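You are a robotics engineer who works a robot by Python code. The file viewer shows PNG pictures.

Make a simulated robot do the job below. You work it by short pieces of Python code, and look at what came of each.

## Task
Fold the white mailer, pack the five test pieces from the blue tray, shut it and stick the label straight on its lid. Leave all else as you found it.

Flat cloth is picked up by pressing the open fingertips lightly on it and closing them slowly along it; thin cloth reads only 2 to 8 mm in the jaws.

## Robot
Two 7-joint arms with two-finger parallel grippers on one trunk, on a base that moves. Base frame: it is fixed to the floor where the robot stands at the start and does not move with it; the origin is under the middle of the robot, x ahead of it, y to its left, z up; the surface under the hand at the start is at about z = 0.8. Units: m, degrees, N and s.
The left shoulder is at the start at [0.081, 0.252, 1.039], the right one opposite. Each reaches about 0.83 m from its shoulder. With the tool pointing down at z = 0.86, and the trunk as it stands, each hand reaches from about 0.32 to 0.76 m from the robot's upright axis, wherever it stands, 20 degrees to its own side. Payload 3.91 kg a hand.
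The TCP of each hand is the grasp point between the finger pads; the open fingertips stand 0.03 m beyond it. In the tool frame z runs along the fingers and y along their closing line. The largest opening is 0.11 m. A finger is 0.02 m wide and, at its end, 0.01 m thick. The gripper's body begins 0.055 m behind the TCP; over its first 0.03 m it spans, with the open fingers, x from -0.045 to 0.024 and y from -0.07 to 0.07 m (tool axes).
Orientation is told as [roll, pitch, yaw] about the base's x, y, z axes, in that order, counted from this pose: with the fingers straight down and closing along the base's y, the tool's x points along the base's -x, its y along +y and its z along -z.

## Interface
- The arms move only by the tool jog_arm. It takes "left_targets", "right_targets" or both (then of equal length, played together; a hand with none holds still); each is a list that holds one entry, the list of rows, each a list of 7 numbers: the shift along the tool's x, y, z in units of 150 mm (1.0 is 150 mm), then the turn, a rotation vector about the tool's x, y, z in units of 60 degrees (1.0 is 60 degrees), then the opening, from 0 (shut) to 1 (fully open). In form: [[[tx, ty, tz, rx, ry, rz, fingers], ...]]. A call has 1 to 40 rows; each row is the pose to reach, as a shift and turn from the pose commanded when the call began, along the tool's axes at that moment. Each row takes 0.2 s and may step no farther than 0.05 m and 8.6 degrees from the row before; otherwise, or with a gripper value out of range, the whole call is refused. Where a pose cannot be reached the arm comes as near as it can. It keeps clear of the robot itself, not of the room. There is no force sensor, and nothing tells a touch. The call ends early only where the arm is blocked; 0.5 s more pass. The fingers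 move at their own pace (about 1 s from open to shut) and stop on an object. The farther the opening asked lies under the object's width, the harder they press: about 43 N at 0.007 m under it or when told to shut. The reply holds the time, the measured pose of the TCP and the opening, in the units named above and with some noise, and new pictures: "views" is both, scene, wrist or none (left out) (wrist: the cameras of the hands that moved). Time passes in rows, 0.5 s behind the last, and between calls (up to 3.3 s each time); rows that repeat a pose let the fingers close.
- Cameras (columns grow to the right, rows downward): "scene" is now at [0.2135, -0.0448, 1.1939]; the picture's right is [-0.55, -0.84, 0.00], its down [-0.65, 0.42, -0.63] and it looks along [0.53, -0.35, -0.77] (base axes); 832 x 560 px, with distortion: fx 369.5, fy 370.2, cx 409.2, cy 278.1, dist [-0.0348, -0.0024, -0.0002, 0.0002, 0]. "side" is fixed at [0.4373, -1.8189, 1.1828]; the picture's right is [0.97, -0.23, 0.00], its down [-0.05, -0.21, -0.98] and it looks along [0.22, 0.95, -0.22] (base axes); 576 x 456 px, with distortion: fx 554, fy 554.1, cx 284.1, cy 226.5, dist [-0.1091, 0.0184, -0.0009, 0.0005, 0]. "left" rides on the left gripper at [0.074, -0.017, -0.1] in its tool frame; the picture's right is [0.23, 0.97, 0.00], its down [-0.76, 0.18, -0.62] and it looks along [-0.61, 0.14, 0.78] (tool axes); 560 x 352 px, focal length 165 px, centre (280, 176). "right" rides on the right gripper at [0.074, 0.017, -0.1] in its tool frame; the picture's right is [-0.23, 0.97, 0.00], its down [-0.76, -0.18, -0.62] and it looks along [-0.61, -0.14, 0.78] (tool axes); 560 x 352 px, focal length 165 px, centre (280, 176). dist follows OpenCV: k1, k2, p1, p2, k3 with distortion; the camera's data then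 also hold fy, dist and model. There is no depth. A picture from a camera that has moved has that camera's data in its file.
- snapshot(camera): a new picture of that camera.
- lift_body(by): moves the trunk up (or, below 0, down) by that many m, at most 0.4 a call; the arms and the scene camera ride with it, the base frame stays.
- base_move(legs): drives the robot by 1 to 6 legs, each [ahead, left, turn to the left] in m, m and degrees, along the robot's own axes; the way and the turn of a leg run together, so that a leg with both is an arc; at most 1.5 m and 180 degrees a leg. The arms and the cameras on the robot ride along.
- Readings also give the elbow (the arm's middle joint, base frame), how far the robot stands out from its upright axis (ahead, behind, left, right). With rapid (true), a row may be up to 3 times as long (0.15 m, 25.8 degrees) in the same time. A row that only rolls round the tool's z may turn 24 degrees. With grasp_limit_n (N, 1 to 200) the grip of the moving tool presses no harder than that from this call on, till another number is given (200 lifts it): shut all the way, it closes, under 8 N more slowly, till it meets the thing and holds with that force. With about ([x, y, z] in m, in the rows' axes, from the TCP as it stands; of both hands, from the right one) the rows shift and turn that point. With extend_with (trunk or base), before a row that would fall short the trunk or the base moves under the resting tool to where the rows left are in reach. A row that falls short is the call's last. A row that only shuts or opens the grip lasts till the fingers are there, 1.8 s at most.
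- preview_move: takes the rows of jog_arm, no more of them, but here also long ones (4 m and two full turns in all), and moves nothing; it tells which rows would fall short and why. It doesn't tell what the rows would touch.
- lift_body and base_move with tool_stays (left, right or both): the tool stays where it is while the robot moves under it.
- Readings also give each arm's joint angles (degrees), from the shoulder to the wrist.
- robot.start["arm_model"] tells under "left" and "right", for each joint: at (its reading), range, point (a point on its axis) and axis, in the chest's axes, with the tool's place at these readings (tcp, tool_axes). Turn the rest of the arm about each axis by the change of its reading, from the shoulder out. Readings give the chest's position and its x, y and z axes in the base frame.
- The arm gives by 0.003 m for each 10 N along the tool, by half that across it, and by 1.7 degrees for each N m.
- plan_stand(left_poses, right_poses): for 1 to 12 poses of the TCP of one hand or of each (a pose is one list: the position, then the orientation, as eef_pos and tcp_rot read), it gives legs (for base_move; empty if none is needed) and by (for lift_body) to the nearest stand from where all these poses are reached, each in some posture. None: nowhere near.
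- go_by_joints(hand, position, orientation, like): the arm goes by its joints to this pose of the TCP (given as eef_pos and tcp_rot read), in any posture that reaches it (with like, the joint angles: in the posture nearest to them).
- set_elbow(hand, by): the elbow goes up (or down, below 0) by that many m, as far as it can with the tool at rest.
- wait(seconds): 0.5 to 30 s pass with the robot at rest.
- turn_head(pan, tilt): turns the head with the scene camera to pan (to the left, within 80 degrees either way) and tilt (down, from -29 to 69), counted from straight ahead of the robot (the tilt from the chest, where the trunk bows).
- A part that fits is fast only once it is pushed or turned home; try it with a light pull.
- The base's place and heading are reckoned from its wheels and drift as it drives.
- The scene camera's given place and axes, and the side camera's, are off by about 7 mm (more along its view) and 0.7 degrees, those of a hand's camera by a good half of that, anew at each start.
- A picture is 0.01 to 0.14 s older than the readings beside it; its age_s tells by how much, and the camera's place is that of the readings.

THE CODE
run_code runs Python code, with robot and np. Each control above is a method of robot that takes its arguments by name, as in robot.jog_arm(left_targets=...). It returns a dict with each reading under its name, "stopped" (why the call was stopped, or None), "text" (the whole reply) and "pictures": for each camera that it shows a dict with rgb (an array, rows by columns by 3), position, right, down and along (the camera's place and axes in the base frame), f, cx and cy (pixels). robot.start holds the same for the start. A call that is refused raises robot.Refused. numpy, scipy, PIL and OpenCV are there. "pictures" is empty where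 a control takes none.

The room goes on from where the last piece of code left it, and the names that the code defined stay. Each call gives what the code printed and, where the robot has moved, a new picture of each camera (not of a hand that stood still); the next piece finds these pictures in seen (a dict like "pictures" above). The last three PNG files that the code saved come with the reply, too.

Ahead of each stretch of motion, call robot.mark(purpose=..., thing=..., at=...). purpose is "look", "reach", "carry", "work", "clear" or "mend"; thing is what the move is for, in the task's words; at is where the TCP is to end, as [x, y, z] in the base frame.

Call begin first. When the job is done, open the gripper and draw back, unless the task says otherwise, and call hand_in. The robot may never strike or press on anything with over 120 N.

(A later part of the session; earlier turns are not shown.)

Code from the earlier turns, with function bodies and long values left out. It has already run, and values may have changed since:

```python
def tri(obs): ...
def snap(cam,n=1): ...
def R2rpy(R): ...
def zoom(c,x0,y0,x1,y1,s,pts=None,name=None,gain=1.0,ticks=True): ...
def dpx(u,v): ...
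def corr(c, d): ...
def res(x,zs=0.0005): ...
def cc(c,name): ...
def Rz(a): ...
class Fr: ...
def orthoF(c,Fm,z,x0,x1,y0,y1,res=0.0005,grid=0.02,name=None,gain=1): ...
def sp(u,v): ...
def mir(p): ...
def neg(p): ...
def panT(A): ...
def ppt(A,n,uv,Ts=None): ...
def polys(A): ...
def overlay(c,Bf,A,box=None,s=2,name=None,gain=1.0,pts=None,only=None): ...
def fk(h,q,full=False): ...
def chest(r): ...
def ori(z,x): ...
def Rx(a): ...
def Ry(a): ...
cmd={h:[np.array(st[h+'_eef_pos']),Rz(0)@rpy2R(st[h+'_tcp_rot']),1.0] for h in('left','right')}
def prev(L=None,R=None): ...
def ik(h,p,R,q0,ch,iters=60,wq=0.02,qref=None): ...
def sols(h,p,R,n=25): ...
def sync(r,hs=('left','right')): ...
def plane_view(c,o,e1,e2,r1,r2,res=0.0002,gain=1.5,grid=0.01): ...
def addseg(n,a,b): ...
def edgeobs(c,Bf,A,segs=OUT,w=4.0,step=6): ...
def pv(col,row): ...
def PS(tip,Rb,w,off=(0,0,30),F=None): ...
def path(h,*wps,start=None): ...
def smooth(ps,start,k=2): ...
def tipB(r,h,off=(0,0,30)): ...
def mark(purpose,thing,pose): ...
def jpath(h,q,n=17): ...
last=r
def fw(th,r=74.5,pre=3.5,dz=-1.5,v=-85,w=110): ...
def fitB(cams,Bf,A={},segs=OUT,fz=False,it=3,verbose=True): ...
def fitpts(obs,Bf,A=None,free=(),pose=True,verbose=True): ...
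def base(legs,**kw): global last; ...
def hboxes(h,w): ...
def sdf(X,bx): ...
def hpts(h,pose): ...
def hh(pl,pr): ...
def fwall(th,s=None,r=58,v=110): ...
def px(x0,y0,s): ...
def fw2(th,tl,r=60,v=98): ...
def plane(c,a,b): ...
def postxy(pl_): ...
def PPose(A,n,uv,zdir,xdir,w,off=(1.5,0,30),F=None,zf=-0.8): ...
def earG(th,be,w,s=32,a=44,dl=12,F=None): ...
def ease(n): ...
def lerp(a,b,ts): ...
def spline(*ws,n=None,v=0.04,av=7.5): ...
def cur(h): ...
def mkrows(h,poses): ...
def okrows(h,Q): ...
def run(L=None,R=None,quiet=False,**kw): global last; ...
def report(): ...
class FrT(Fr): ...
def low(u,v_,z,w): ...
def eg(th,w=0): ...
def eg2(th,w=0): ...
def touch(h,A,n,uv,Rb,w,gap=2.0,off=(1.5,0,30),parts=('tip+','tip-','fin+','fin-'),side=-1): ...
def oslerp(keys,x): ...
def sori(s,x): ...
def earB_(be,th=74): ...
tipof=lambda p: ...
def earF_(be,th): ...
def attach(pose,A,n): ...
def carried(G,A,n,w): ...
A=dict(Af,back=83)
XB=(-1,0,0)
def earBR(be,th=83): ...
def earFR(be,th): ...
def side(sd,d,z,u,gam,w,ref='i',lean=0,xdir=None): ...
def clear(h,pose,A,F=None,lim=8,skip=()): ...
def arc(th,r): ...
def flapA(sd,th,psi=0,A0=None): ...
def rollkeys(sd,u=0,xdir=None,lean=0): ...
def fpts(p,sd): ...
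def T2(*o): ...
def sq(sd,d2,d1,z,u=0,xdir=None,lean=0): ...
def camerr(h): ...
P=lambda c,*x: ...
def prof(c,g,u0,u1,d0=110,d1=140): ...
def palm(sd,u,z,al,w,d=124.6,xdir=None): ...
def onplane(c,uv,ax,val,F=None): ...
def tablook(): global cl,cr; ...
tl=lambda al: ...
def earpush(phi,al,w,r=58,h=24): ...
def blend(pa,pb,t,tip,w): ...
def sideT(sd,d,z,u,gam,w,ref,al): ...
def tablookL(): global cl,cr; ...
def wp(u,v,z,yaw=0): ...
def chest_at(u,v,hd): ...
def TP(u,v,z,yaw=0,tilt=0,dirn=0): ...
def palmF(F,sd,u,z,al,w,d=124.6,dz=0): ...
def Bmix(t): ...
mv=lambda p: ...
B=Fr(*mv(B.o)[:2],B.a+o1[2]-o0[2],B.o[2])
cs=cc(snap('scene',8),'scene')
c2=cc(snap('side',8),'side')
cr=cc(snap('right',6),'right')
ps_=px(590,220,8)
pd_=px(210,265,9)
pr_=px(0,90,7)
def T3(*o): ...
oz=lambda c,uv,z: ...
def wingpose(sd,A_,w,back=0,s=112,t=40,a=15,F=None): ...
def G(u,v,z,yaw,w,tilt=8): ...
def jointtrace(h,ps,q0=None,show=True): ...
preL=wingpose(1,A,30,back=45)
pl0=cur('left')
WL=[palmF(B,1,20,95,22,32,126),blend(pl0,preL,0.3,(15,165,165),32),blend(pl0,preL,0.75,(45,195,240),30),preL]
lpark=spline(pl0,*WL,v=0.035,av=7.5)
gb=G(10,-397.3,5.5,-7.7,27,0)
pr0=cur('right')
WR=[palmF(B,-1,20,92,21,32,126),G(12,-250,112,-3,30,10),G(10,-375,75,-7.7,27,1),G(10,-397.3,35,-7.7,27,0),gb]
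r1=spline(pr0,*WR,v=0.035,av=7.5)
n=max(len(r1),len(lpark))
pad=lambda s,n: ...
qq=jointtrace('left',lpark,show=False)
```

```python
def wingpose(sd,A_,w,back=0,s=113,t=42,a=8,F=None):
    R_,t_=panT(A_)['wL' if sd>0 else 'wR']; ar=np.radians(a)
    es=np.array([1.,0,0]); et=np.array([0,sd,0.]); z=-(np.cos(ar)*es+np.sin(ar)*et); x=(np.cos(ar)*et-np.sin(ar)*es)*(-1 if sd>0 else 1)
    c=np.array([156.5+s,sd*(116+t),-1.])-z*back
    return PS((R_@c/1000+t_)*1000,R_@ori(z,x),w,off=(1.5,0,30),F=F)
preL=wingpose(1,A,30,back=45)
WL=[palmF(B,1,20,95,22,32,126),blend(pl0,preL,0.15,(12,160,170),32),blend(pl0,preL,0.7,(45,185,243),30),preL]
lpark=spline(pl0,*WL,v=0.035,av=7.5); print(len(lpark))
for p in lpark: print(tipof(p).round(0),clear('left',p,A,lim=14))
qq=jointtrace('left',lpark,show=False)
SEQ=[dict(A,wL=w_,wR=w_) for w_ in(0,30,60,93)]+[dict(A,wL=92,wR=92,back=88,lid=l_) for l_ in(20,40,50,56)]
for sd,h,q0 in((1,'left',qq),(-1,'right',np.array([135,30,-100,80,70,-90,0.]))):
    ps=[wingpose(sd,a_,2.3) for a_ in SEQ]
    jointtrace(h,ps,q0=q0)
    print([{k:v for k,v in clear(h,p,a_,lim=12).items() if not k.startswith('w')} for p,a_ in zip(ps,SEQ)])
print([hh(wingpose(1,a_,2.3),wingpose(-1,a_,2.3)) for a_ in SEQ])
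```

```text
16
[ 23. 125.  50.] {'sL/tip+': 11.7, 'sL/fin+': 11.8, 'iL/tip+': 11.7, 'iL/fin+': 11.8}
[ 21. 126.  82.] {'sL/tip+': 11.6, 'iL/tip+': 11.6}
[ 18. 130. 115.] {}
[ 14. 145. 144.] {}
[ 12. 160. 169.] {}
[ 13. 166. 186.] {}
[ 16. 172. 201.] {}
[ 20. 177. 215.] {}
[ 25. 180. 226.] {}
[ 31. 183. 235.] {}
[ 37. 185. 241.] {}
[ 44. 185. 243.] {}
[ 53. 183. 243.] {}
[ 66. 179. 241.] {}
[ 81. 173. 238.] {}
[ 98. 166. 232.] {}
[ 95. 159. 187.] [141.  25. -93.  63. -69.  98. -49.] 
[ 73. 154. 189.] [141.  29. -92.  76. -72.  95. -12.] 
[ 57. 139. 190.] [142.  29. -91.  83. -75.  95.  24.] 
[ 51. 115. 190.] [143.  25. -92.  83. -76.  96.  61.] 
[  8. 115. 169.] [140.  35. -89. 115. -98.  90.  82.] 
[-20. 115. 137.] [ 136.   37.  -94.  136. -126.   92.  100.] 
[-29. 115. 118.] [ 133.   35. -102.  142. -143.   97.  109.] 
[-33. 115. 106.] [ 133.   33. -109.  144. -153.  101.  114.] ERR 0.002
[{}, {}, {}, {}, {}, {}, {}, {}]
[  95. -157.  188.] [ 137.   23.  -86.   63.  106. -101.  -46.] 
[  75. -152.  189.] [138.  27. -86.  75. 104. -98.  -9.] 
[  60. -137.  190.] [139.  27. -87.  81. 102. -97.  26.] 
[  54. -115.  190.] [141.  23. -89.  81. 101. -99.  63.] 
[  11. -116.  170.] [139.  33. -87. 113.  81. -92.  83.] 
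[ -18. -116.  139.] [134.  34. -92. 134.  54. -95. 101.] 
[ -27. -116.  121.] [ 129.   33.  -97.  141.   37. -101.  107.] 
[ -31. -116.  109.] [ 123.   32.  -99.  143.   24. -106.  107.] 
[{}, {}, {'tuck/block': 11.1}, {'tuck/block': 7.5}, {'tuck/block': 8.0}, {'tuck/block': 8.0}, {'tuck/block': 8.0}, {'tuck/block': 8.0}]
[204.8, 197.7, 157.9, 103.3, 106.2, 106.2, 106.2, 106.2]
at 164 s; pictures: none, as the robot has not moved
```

```python
def shut(p,w=0): return (p[0],p[1],w/110)
mark('reach','bar-shaped test piece',gb)
n=len(lpark); r1s=spline(pr0,*WR,v=0.035,av=7.5,n=14)
r1s=r1s[:-1]+[G(10,-397.3,13,-7.7,27,0),gb]
r=run(L=lpark,R=r1s,grasp_limit_n=200)
cr=cc(snap('right',3),'right'); zoom(cr,100,0,460,230,4,name='a.png',gain=1.3)
cs=cc(snap('scene',3),'scene'); overlay(cs,B,A,s=2,name='b.png')
```

```text
t 167.4 left tip [ 98.4 168.9 229. ] err [ 0.7  3.3 -2.9] [-0.4  0.7  0.3] w 0.0312 q [143.  23. -92.  57. -68. 104. -52.]
t 167.4 right tip [  15.5 -397.9    5.6] err [ 3.8 -0.2  0.1] [-0.5 -0.4 -0. ] w 0.0271 q [ 133.   62. -107.   96.   93.  -81.   41.]
at 167 s; pictures: scene, right, left, side, a.png, b.png
```

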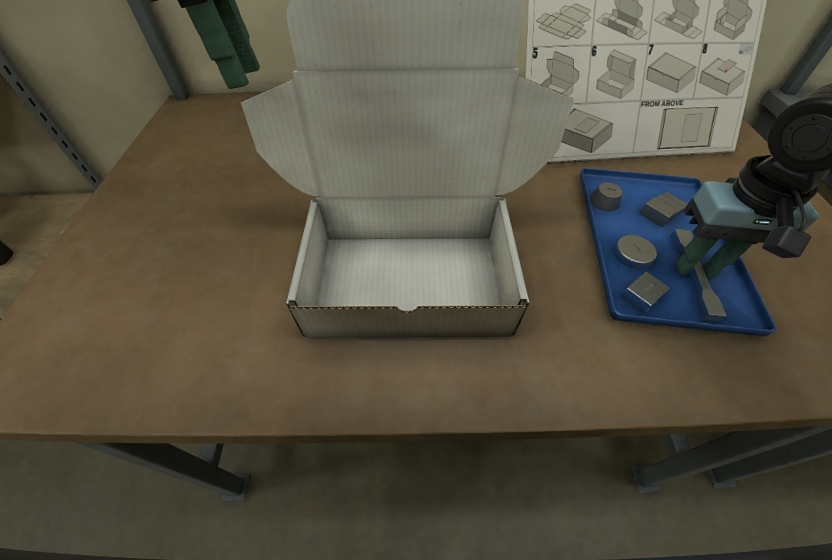

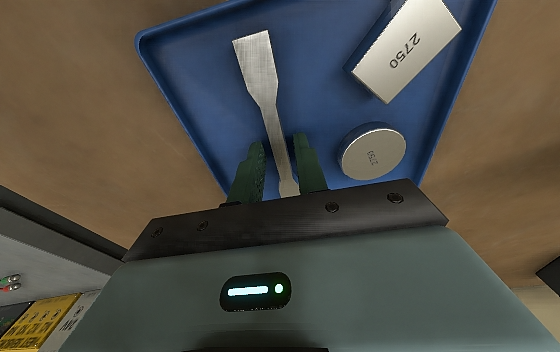

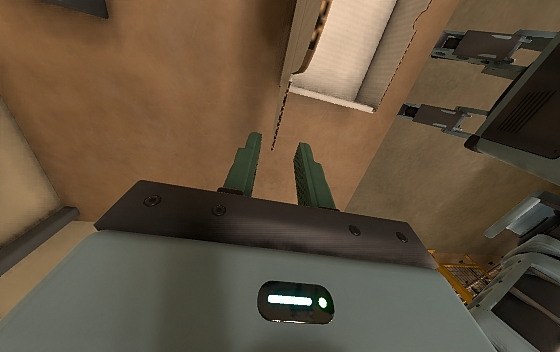

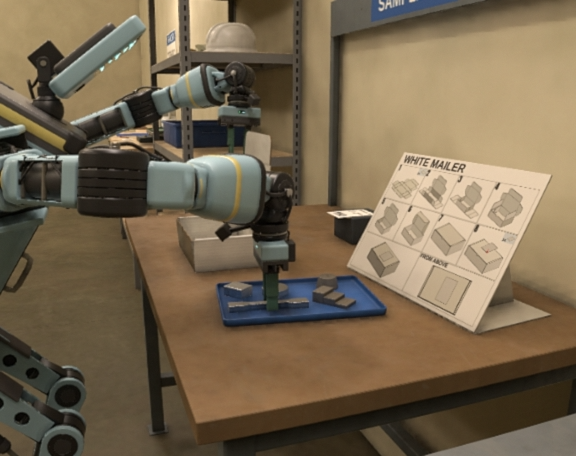

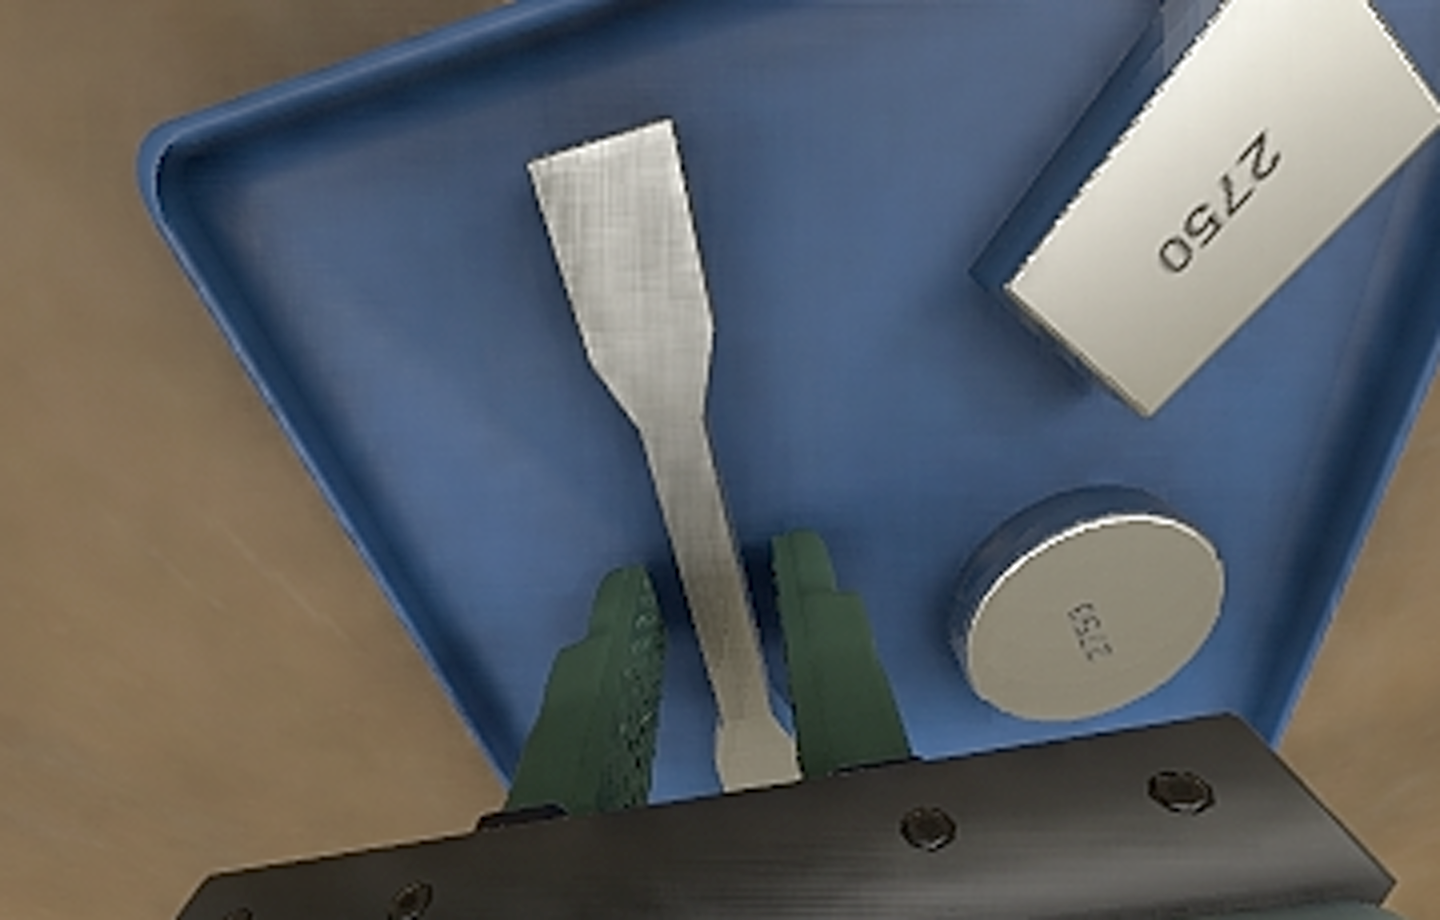

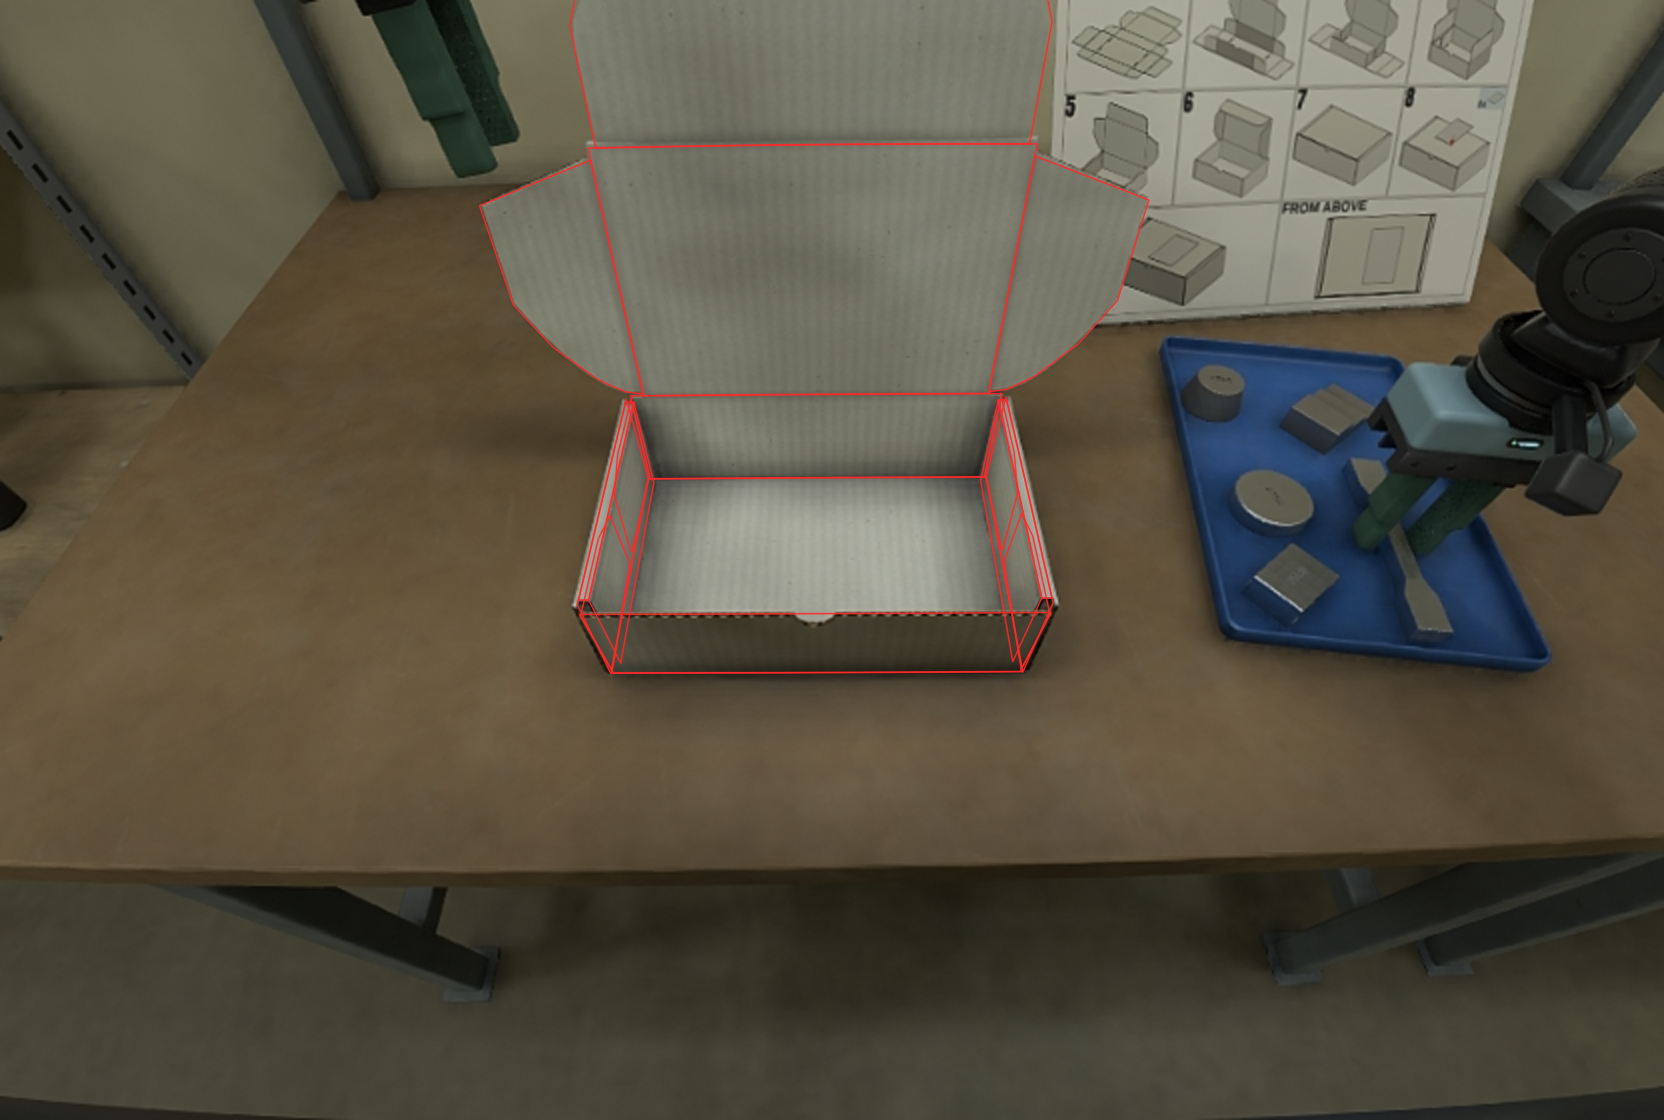

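```python
cs=cc(snap('scene',8),'scene'); cs_tray=cs
zoom(cs,570,160,730,270,10,name='a.png',gain=1.4)
zoom(cs,525,0,775,165,7,name='b.png',gain=1.2)
print(camerr('right'),camerr('left'))
pr4=px(100,0,4)
print('bar',[oz(cr,pr4(*q),14.5) for q in[(528,165),(672,119),(640,430),(706,415)]])
print('block',[oz(cr,pr4(*q),20.3) for q in[(1005,290),(1150,417)]])
```

```text
[ 2.3  1.3 -0. ] [ 1.1  4.4 -1.6]
bar [array([ -62.9, -397.2,   14.5]), array([ -60.2, -375.8,   14.5]), array([ -23.8, -397.6,   14.5]), array([ -22.1, -385.6,   14.5])]
block [array([ -24.5, -336.1,   20.3]), array([   2.7, -315.1,   20.3])]
at 167 s; pictures: a.png, b.png
```

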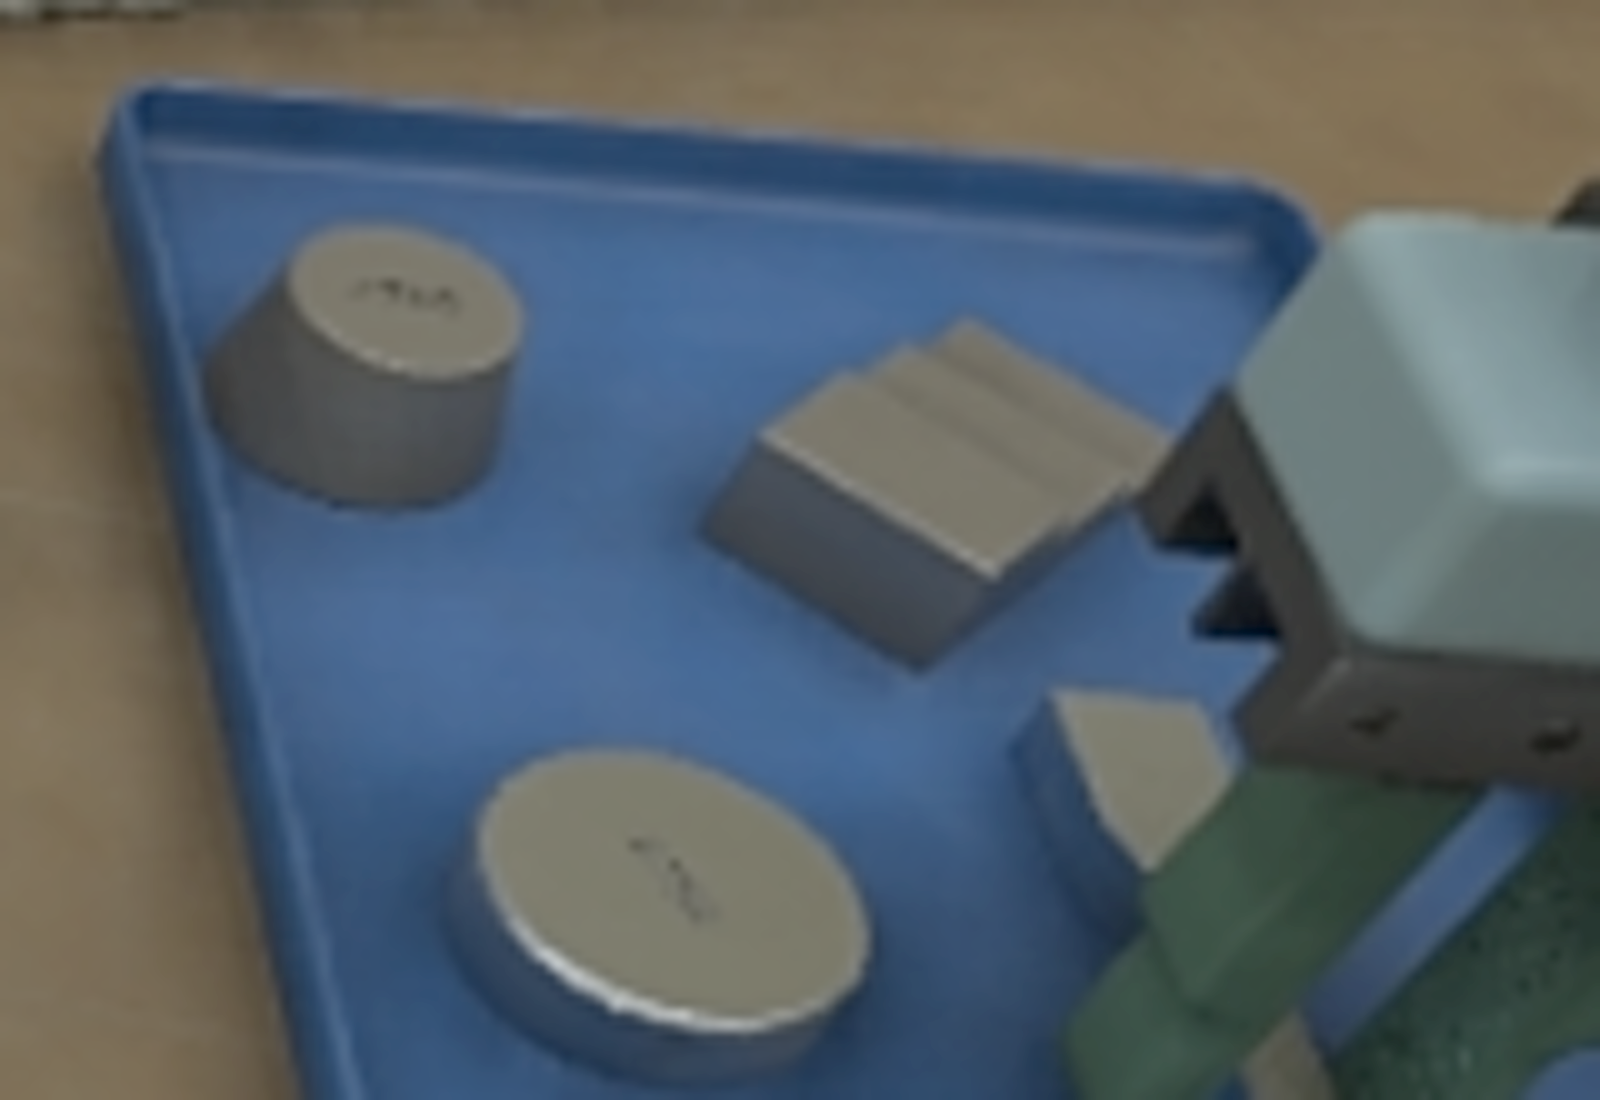

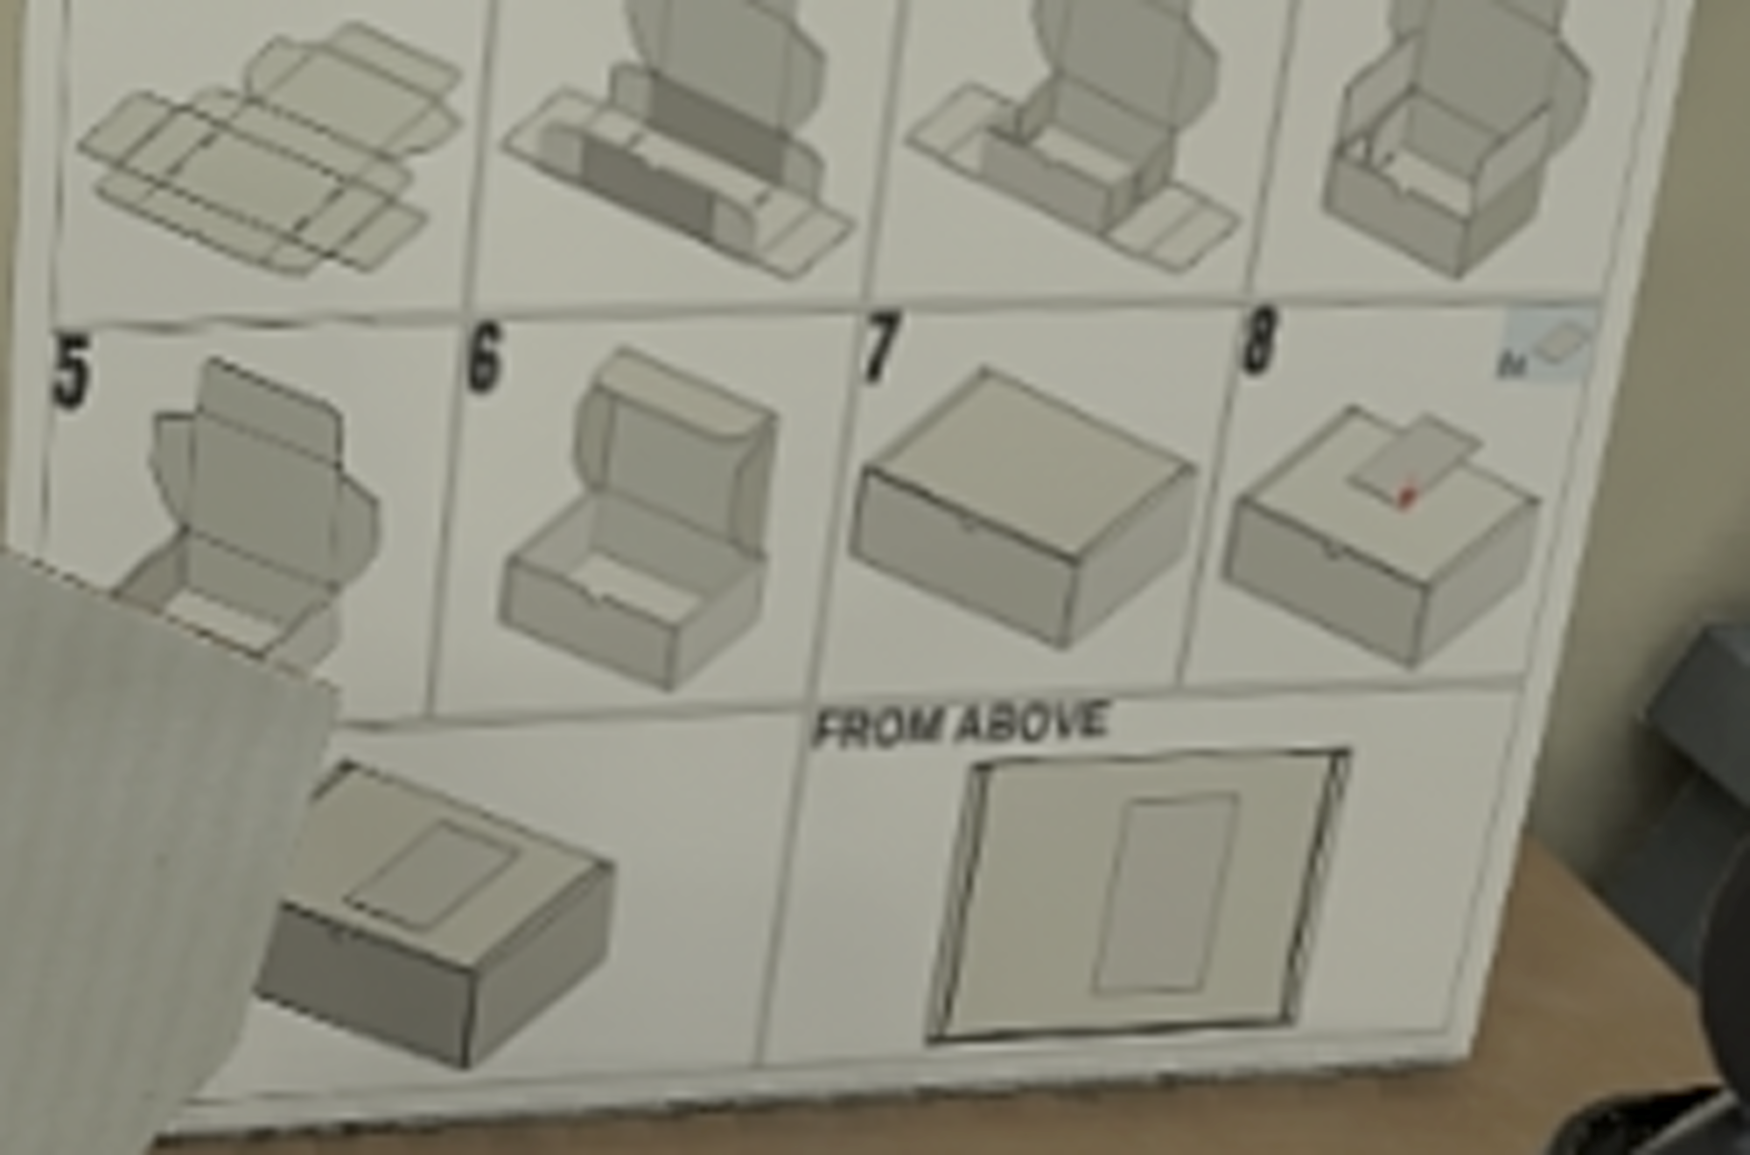

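```python
p10=px(570,160,10)
print('cone top',T3((cs,p10(405,301)),(c2,pd_(1057,101))))
print('cone base',[oz(cs,p10(*q),1.8) for q in[(205,385),(270,475),(380,510),(480,470)]])
print('step top',T3((cs,p10(995,578)),(c2,pd_(925,245))),T3((cs,p10(760,436)),(c2,pd_(1020,186))),T3((cs,p10(968,318)),(c2,pd_(1312,318))))
print('step base',oz(cs,p10(700,528),1.8),oz(cs,p10(920,672),1.8))
print('rim',[oz(cs,p10(*q),13) for q in[(130,130),(185,390),(250,660),(345,1050)]])
p7=px(525,0,7)
import cv2
src=np.float32([p7(973,766),p7(1351,749),p7(1294,1022),p7(928,1043)]); dst=np.float32([[84.5,129.5],[84.5,-129.5],[-84.5,-129.5],[-84.5,129.5]])
Hm=cv2.getPerspectiveTransform(src,dst)
print('label on card',cv2.perspectiveTransform(np.float32([[p7(1127,801),p7(1240,794),p7(1201,989),p7(1094,994)]]),Hm)[0].round(1))
cmd['right'][0]=cmd['right'][0]+B.R@np.array([0.002,0,0])
def carry(g,pl,w,via):
    return spline(g,*via,pl,v=0.035,av=7.5)
g0=G(11,-397.3,5.5,-7.7,0,0); pl_bar=G(-50,0,3,-90,0,0)
via=[G(11,-397,45,-9,0,0),G(-10,-330,100,-35,0,0),G(-42,-150,112,-78,0,0),G(-50,-20,98,-90,0,0),G(-50,0,60,-90,0,0),G(-50,0,14,-90,0,0)]
c1=spline(g0,*via,v=0.035,av=7.5)+[G(-50,0,7,-90,0,0),pl_bar]; print(len(c1))
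for p in c1:
    ends=[(B.l(p[0]+p[1]@np.array([x,0,30])/1000)*1000).round(0) for x in(-75,75)]
    print(tipof(p).round(0),ends,clear('right',p,A,lim=10),hh(cur('left'),p))
print(prev(R=c1))
```

```text
cone top (array([ 161.2, -319.6,   25.2]), array([0.2, 0.2]))
cone base [array([ 168.8, -298.6,    1.8]), array([ 147.1, -302.6,    1.8]), array([ 138.9, -317.9,    1.8]), array([ 148.3, -337.4,    1.8])]
step top (array([ 100.6, -390.7,   22.2]), array([1., 1.])) (array([ 132.1, -366.5,   23.2]), array([0.1, 0.1])) (array([ 175.4, -425.9,    9.2]), array([1.3, 1.3]))
step base [ 134.8 -368.5    1.8] [ 102.7 -391.     1.8]
rim [array([ 221.1, -297.3,   13. ]), array([ 154.5, -286.8,   13. ]), array([  94. , -278.6,   13. ]), array([  19. , -268.8,   13. ])]
label on card [[ 59.3  19.8]
 [ 60.3 -58. ]
 [-59.9 -57.4]
 [-59.3  18.2]]
20
[  12. -397.   39.] [array([  87., -408.,   39.]), array([ -62., -386.,   39.])] {} 448.7
[   9. -387.   69.] [array([  82., -405.,   69.]), array([ -64., -369.,   69.])] {} 435.6
[   2. -368.   85.] [array([  72., -395.,   85.]), array([ -67., -341.,   85.])] {} 412.9
[  -4. -348.   95.] [array([  62., -384.,   95.]), array([ -70., -313.,   95.])] {} 390.9
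[  -9. -330.  100.] [array([  52., -373.,  100.]), array([ -70., -286.,  100.])] {} 370.8
[ -14. -310.  103.] [array([  41., -361.,  103.]), array([ -69., -260.,  103.])] {} 350.5
[ -19. -287.  106.] [array([  29., -344.,  106.]), array([ -68., -230.,  106.])] {} 324.4
[ -25. -260.  108.] [array([  16., -322.,  108.]), array([ -66., -197.,  108.])] {} 294.9
[ -31. -228.  110.] [array([   2., -296.,  110.]), array([ -64., -161.,  110.])] {} 264.0
[ -36. -195.  111.] [array([ -11., -266.,  111.]), array([ -61., -125.,  111.])] {} 234.8
[ -40. -162.  112.] [array([ -23., -235.,  112.]), array([-58., -90., 112.])] {} 208.2
[ -44. -129.  112.] [array([ -32., -203.,  112.]), array([-55., -55., 112.])] {} 185.0
[-46. -96. 110.] [array([ -40., -171.,  110.]), array([-53., -21., 110.])] {} 164.5
[-48. -63. 107.] [array([ -45., -138.,  107.]), array([-52.,  12., 107.])] {} 137.1
[-50. -30. 101.] [array([ -49., -105.,  101.]), array([-50.,  45., 101.])] {} 113.7
[-50.  -7.  80.] [array([-50., -82.,  80.]), array([-50.,  68.,  80.])] {} 103.9
[-50.  -2.  47.] [array([-50., -76.,  47.]), array([-50.,  73.,  47.])] {} 103.5
[-50.  -2.  14.] [array([-50., -77.,  14.]), array([-50.,  73.,  14.])] {} 115.4
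[-50.  -2.   7.] [array([-50., -77.,   7.]), array([-50.,  73.,   7.])] {'base/tip+': 7.0, 'base/tip-': 7.0, 'table/tip+': 8.6, 'table/tip-': 8.6} 119.0
[-50.  -2.   3.] [array([-50., -77.,   3.]), array([-50.,  73.,   3.])] {'base/tip+': 3.0, 'base/tip-': 3.0, 'table/tip+': 4.6, 'table/tip-': 4.6} 121.1
every row is in reach
at 167 s; pictures: scene, side
```

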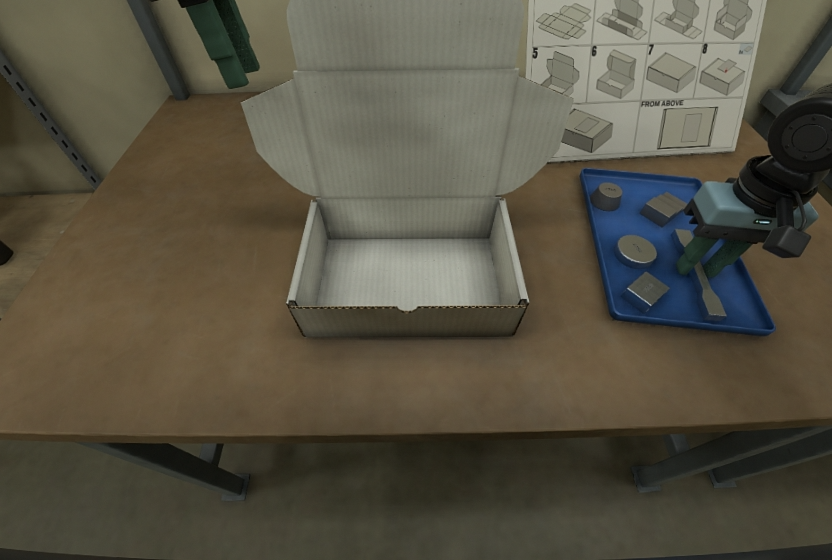

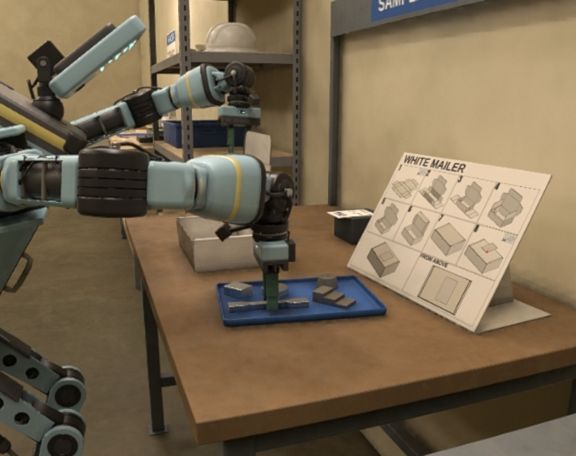

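```python
def grip(h,lo,hi,**kw):
    p=cur(h); r=run(**{'L' if h=='left' else 'R':[shut(p)]},quiet=True,**kw); w=r[h+'_width']*1000
    print('grip width',round(w,1),'t',r['t']); return lo<=w<=hi
mark('reach','bar-shaped test piece',cur('right'))
if grip('right',8,15):
    c1=spline(cur('right'),*via,v=0.035,av=7.5)+[G(-50,0,7,-90,0,0),pl_bar]
    mark('carry','bar-shaped test piece',pl_bar)
    r=run(R=c1)
cr=cc(snap('right',2),'right'); overlay(cr,B,A,s=2.5,name='a.png')
```

```text
grip width 11.1 t 167.9
t 172.3 left tip [ 98.5 168.9 229.3] err [ 0.6  3.4 -2.6] [-0.4  0.3  0.4] w 0.0312 q [143.  23. -92.  57. -68. 103. -52.]
t 172.3 right tip [-48.2  -2.5   6.8] err [ 1.4 -0.8  3.8] [-0.3 -0.6  0. ] w 0.011 q [ 139.    9. -113.   97.  104.  -68.  172.]
at 172 s; pictures: scene, right, side, a.png
```

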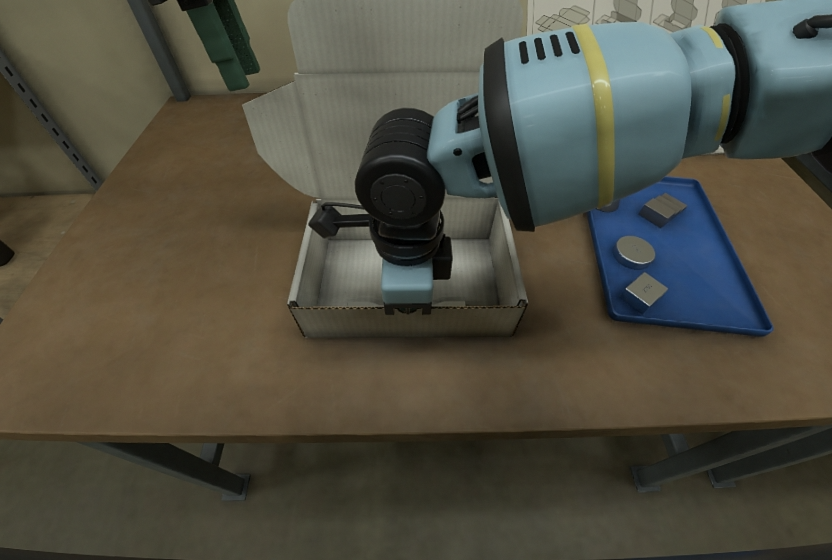

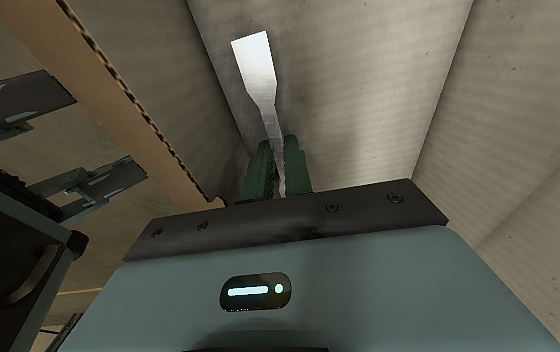

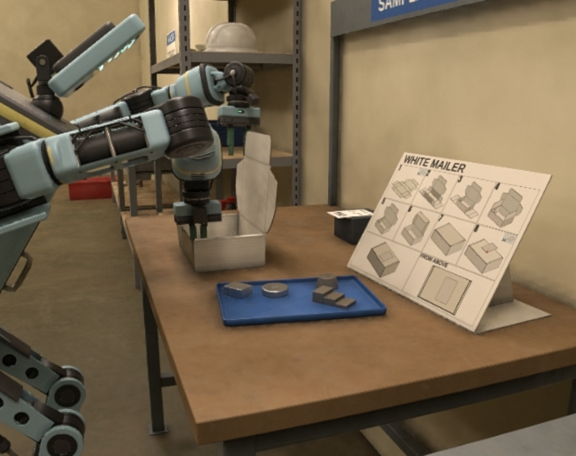

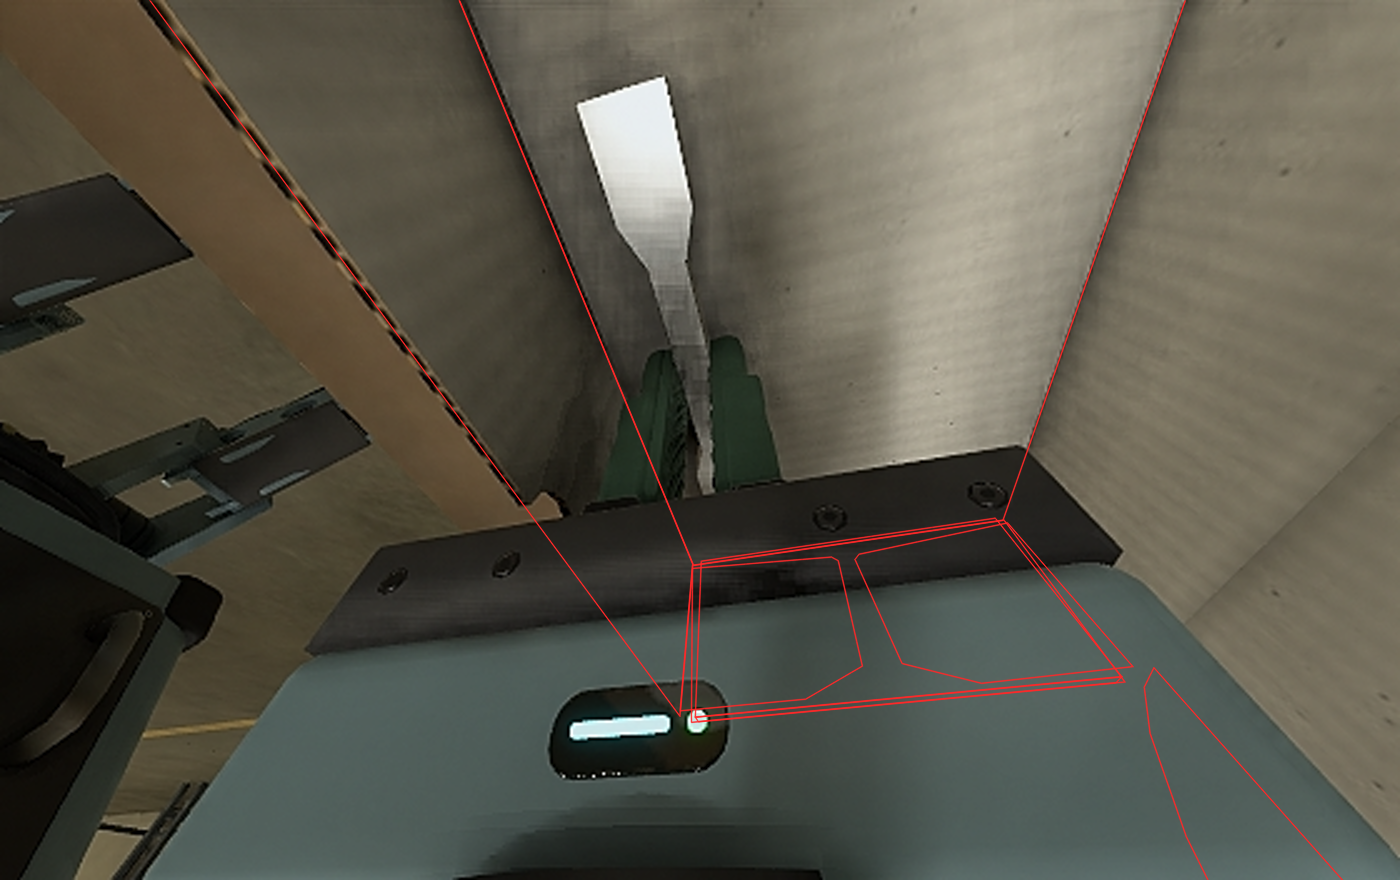

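```python
print(A); print(B.o,B.a)
report()
```

```text
{'front': 86, 'eFL': 90, 'eFR': 90, 'eBL': 90, 'back': 85.5, 'lid': 1.0, 'eBR': 90, 'oR': 90, 'sR': 90, 'iR': 90, 'oL': 90, 'sL': 90, 'iL': 90}
[ 0.5818 -0.4688  0.8016] 5.9
t 172.3 left tip [ 98.5 168.9 229.3] err [ 0.6  3.4 -2.6] [-0.4  0.3  0.4] w 0.0312 q [143.  23. -92.  57. -68. 103. -52.]
t 172.3 right tip [-48.2  -2.5   6.8] err [ 1.4 -0.8  3.8] [-0.3 -0.6  0. ] w 0.011 q [ 139.    9. -113.   97.  104.  -68.  172.]
at 172 s; pictures: none, as the robot has not moved
```

```python
cs=snap('scene',4); cr=snap('right',3); cd=snap('side',3)
overlay(cs,B,A,s=2,name='a.png')
zoom(cr,0,0,560,352,2,name='b.png')
zoom(cd,0,0,576,456,2,name='c.png')
```

```text
at 172 s; pictures: a.png, b.png, c.png
```

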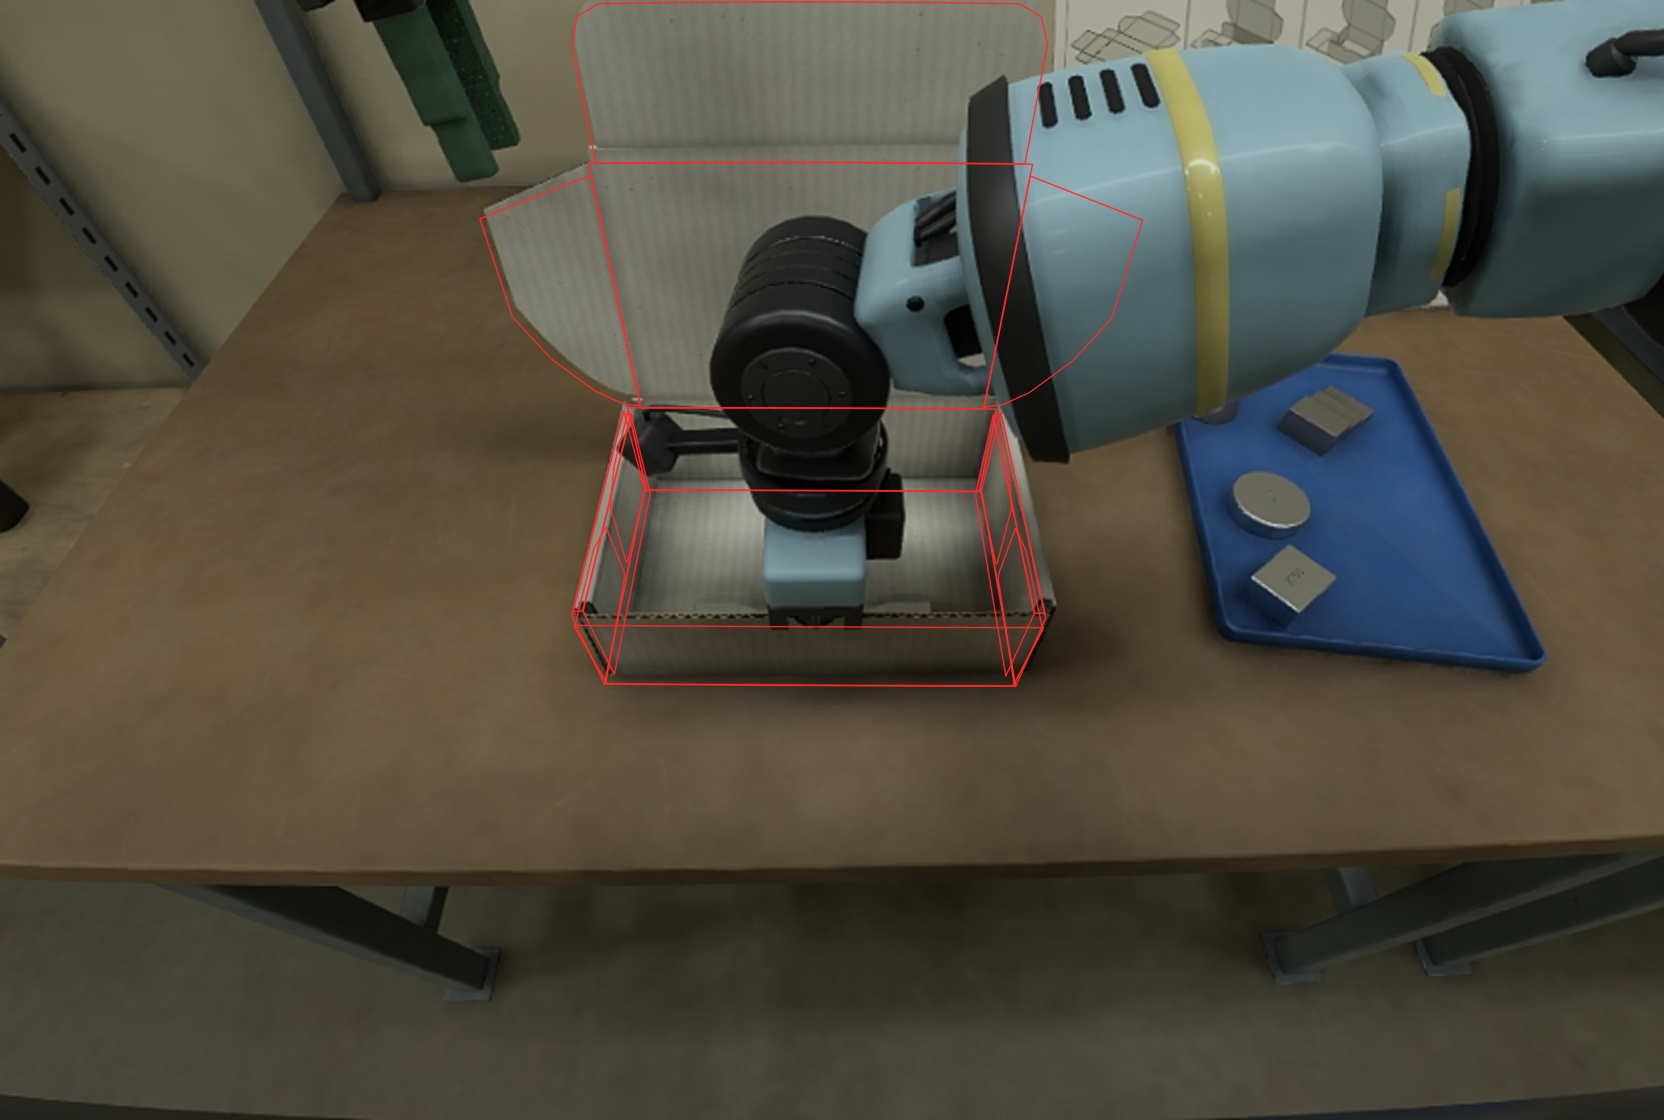

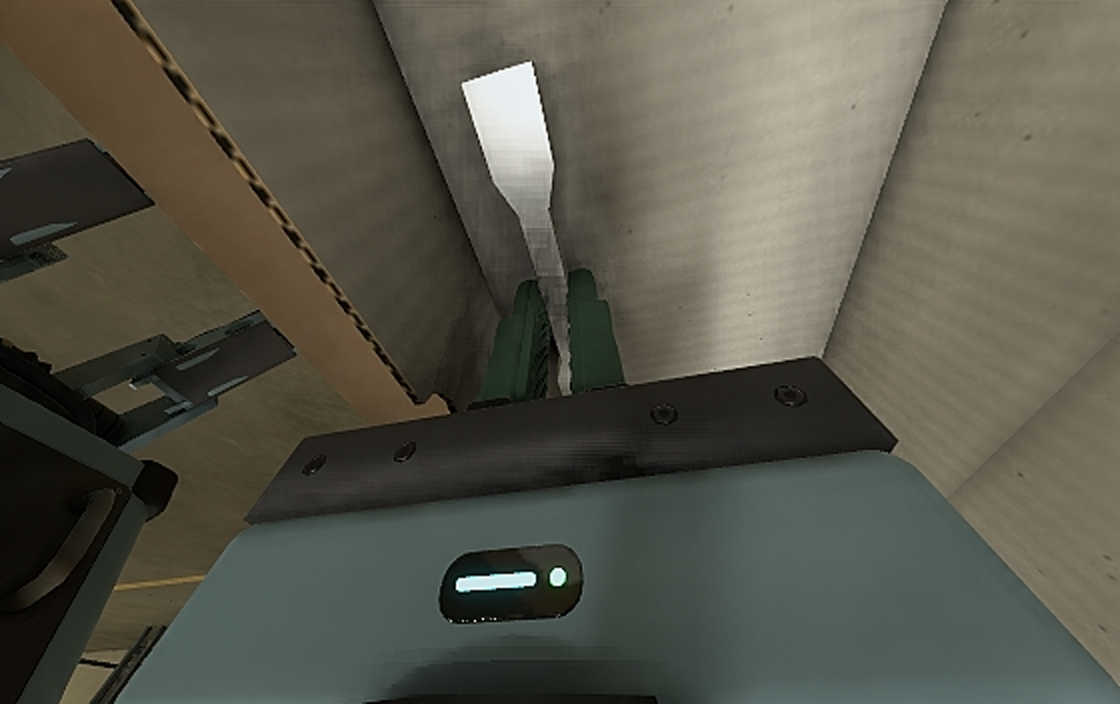

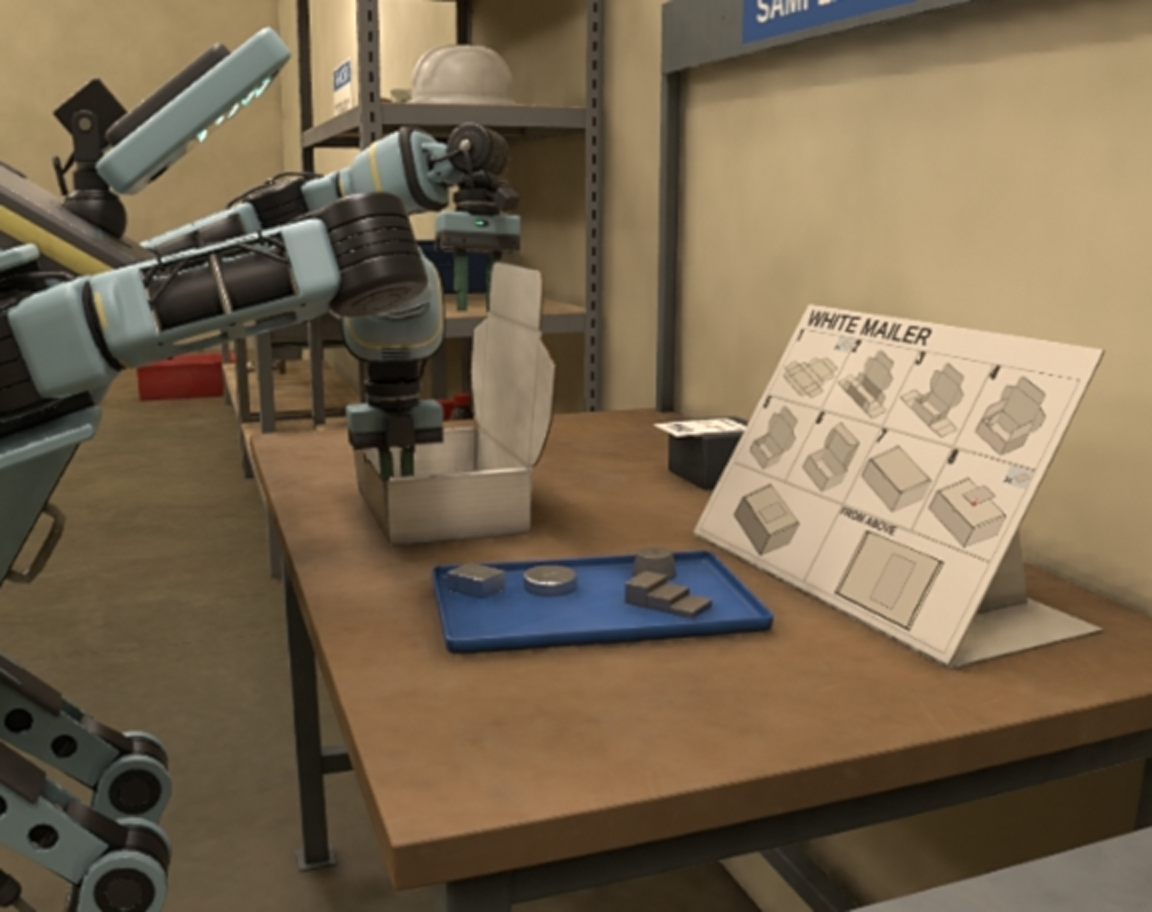

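```python
c2=cc(cs,'scene')
overlay(c2,B,A,s=2,name='a.png')
P=np.array([[-25,-309,20.8],[47.5,-324.5,14.8],[139,-404,15],[161,-320,26],[133,-397,15]])
zoom(c2,560,150,800,350,5,pts=B.w(P/1000),name='b.png')
p0=cur('right')
opn=shut(p0,22)
up=G(-50,0,95,-90,24,0)
w1=G(-35,-120,118,-72,40,4)
w2=G(-27,-285,75,-55,47)
w3=G(-25,-309,40,-53,47)
gb=G(-25,-309,6.5,-53,47)
path=[opn,opn]+spline(opn,G(-50,0,50,-90,22,0),up,w1,G(-30,-225,112,-60,47),w2,w3)
print(len(path)); print(prev(R=path))
for p in path: print(np.round(tipof(p)) if True else '', clear('right',p,A,lim=12))
```

```text
13
every row is in reach
[-50.  -2.   3.] {'base/tip+': 3.0, 'base/tip-': 3.0, 'front/tip-': 10.8, 'front/fin-': 8.7, 'front/knu-': 10.7, 'front/body': 11.7, 'table/tip+': 4.6, 'table/tip-': 4.6}
[-50.  -2.   3.] {'base/tip+': 3.0, 'base/tip-': 3.0, 'front/tip-': 10.8, 'front/fin-': 8.7, 'front/knu-': 10.7, 'front/body': 11.7, 'table/tip+': 4.6, 'table/tip-': 4.6}
[-50.  -2.  42.] {'front/fin-': 11.4}
[-50.  -1.  82.] {}
[-47. -24. 107.] {}
[-41. -63. 114.] {}
[ -36. -102.  118.] {}
[ -33. -143.  118.] {}
[ -31. -183.  116.] {}
[ -29. -222.  113.] {}
[ -28. -259.   98.] {}
[ -26. -288.   73.] {}
[ -24. -310.   40.] {}
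at 172 s; pictures: scene, side, a.png, b.png
```

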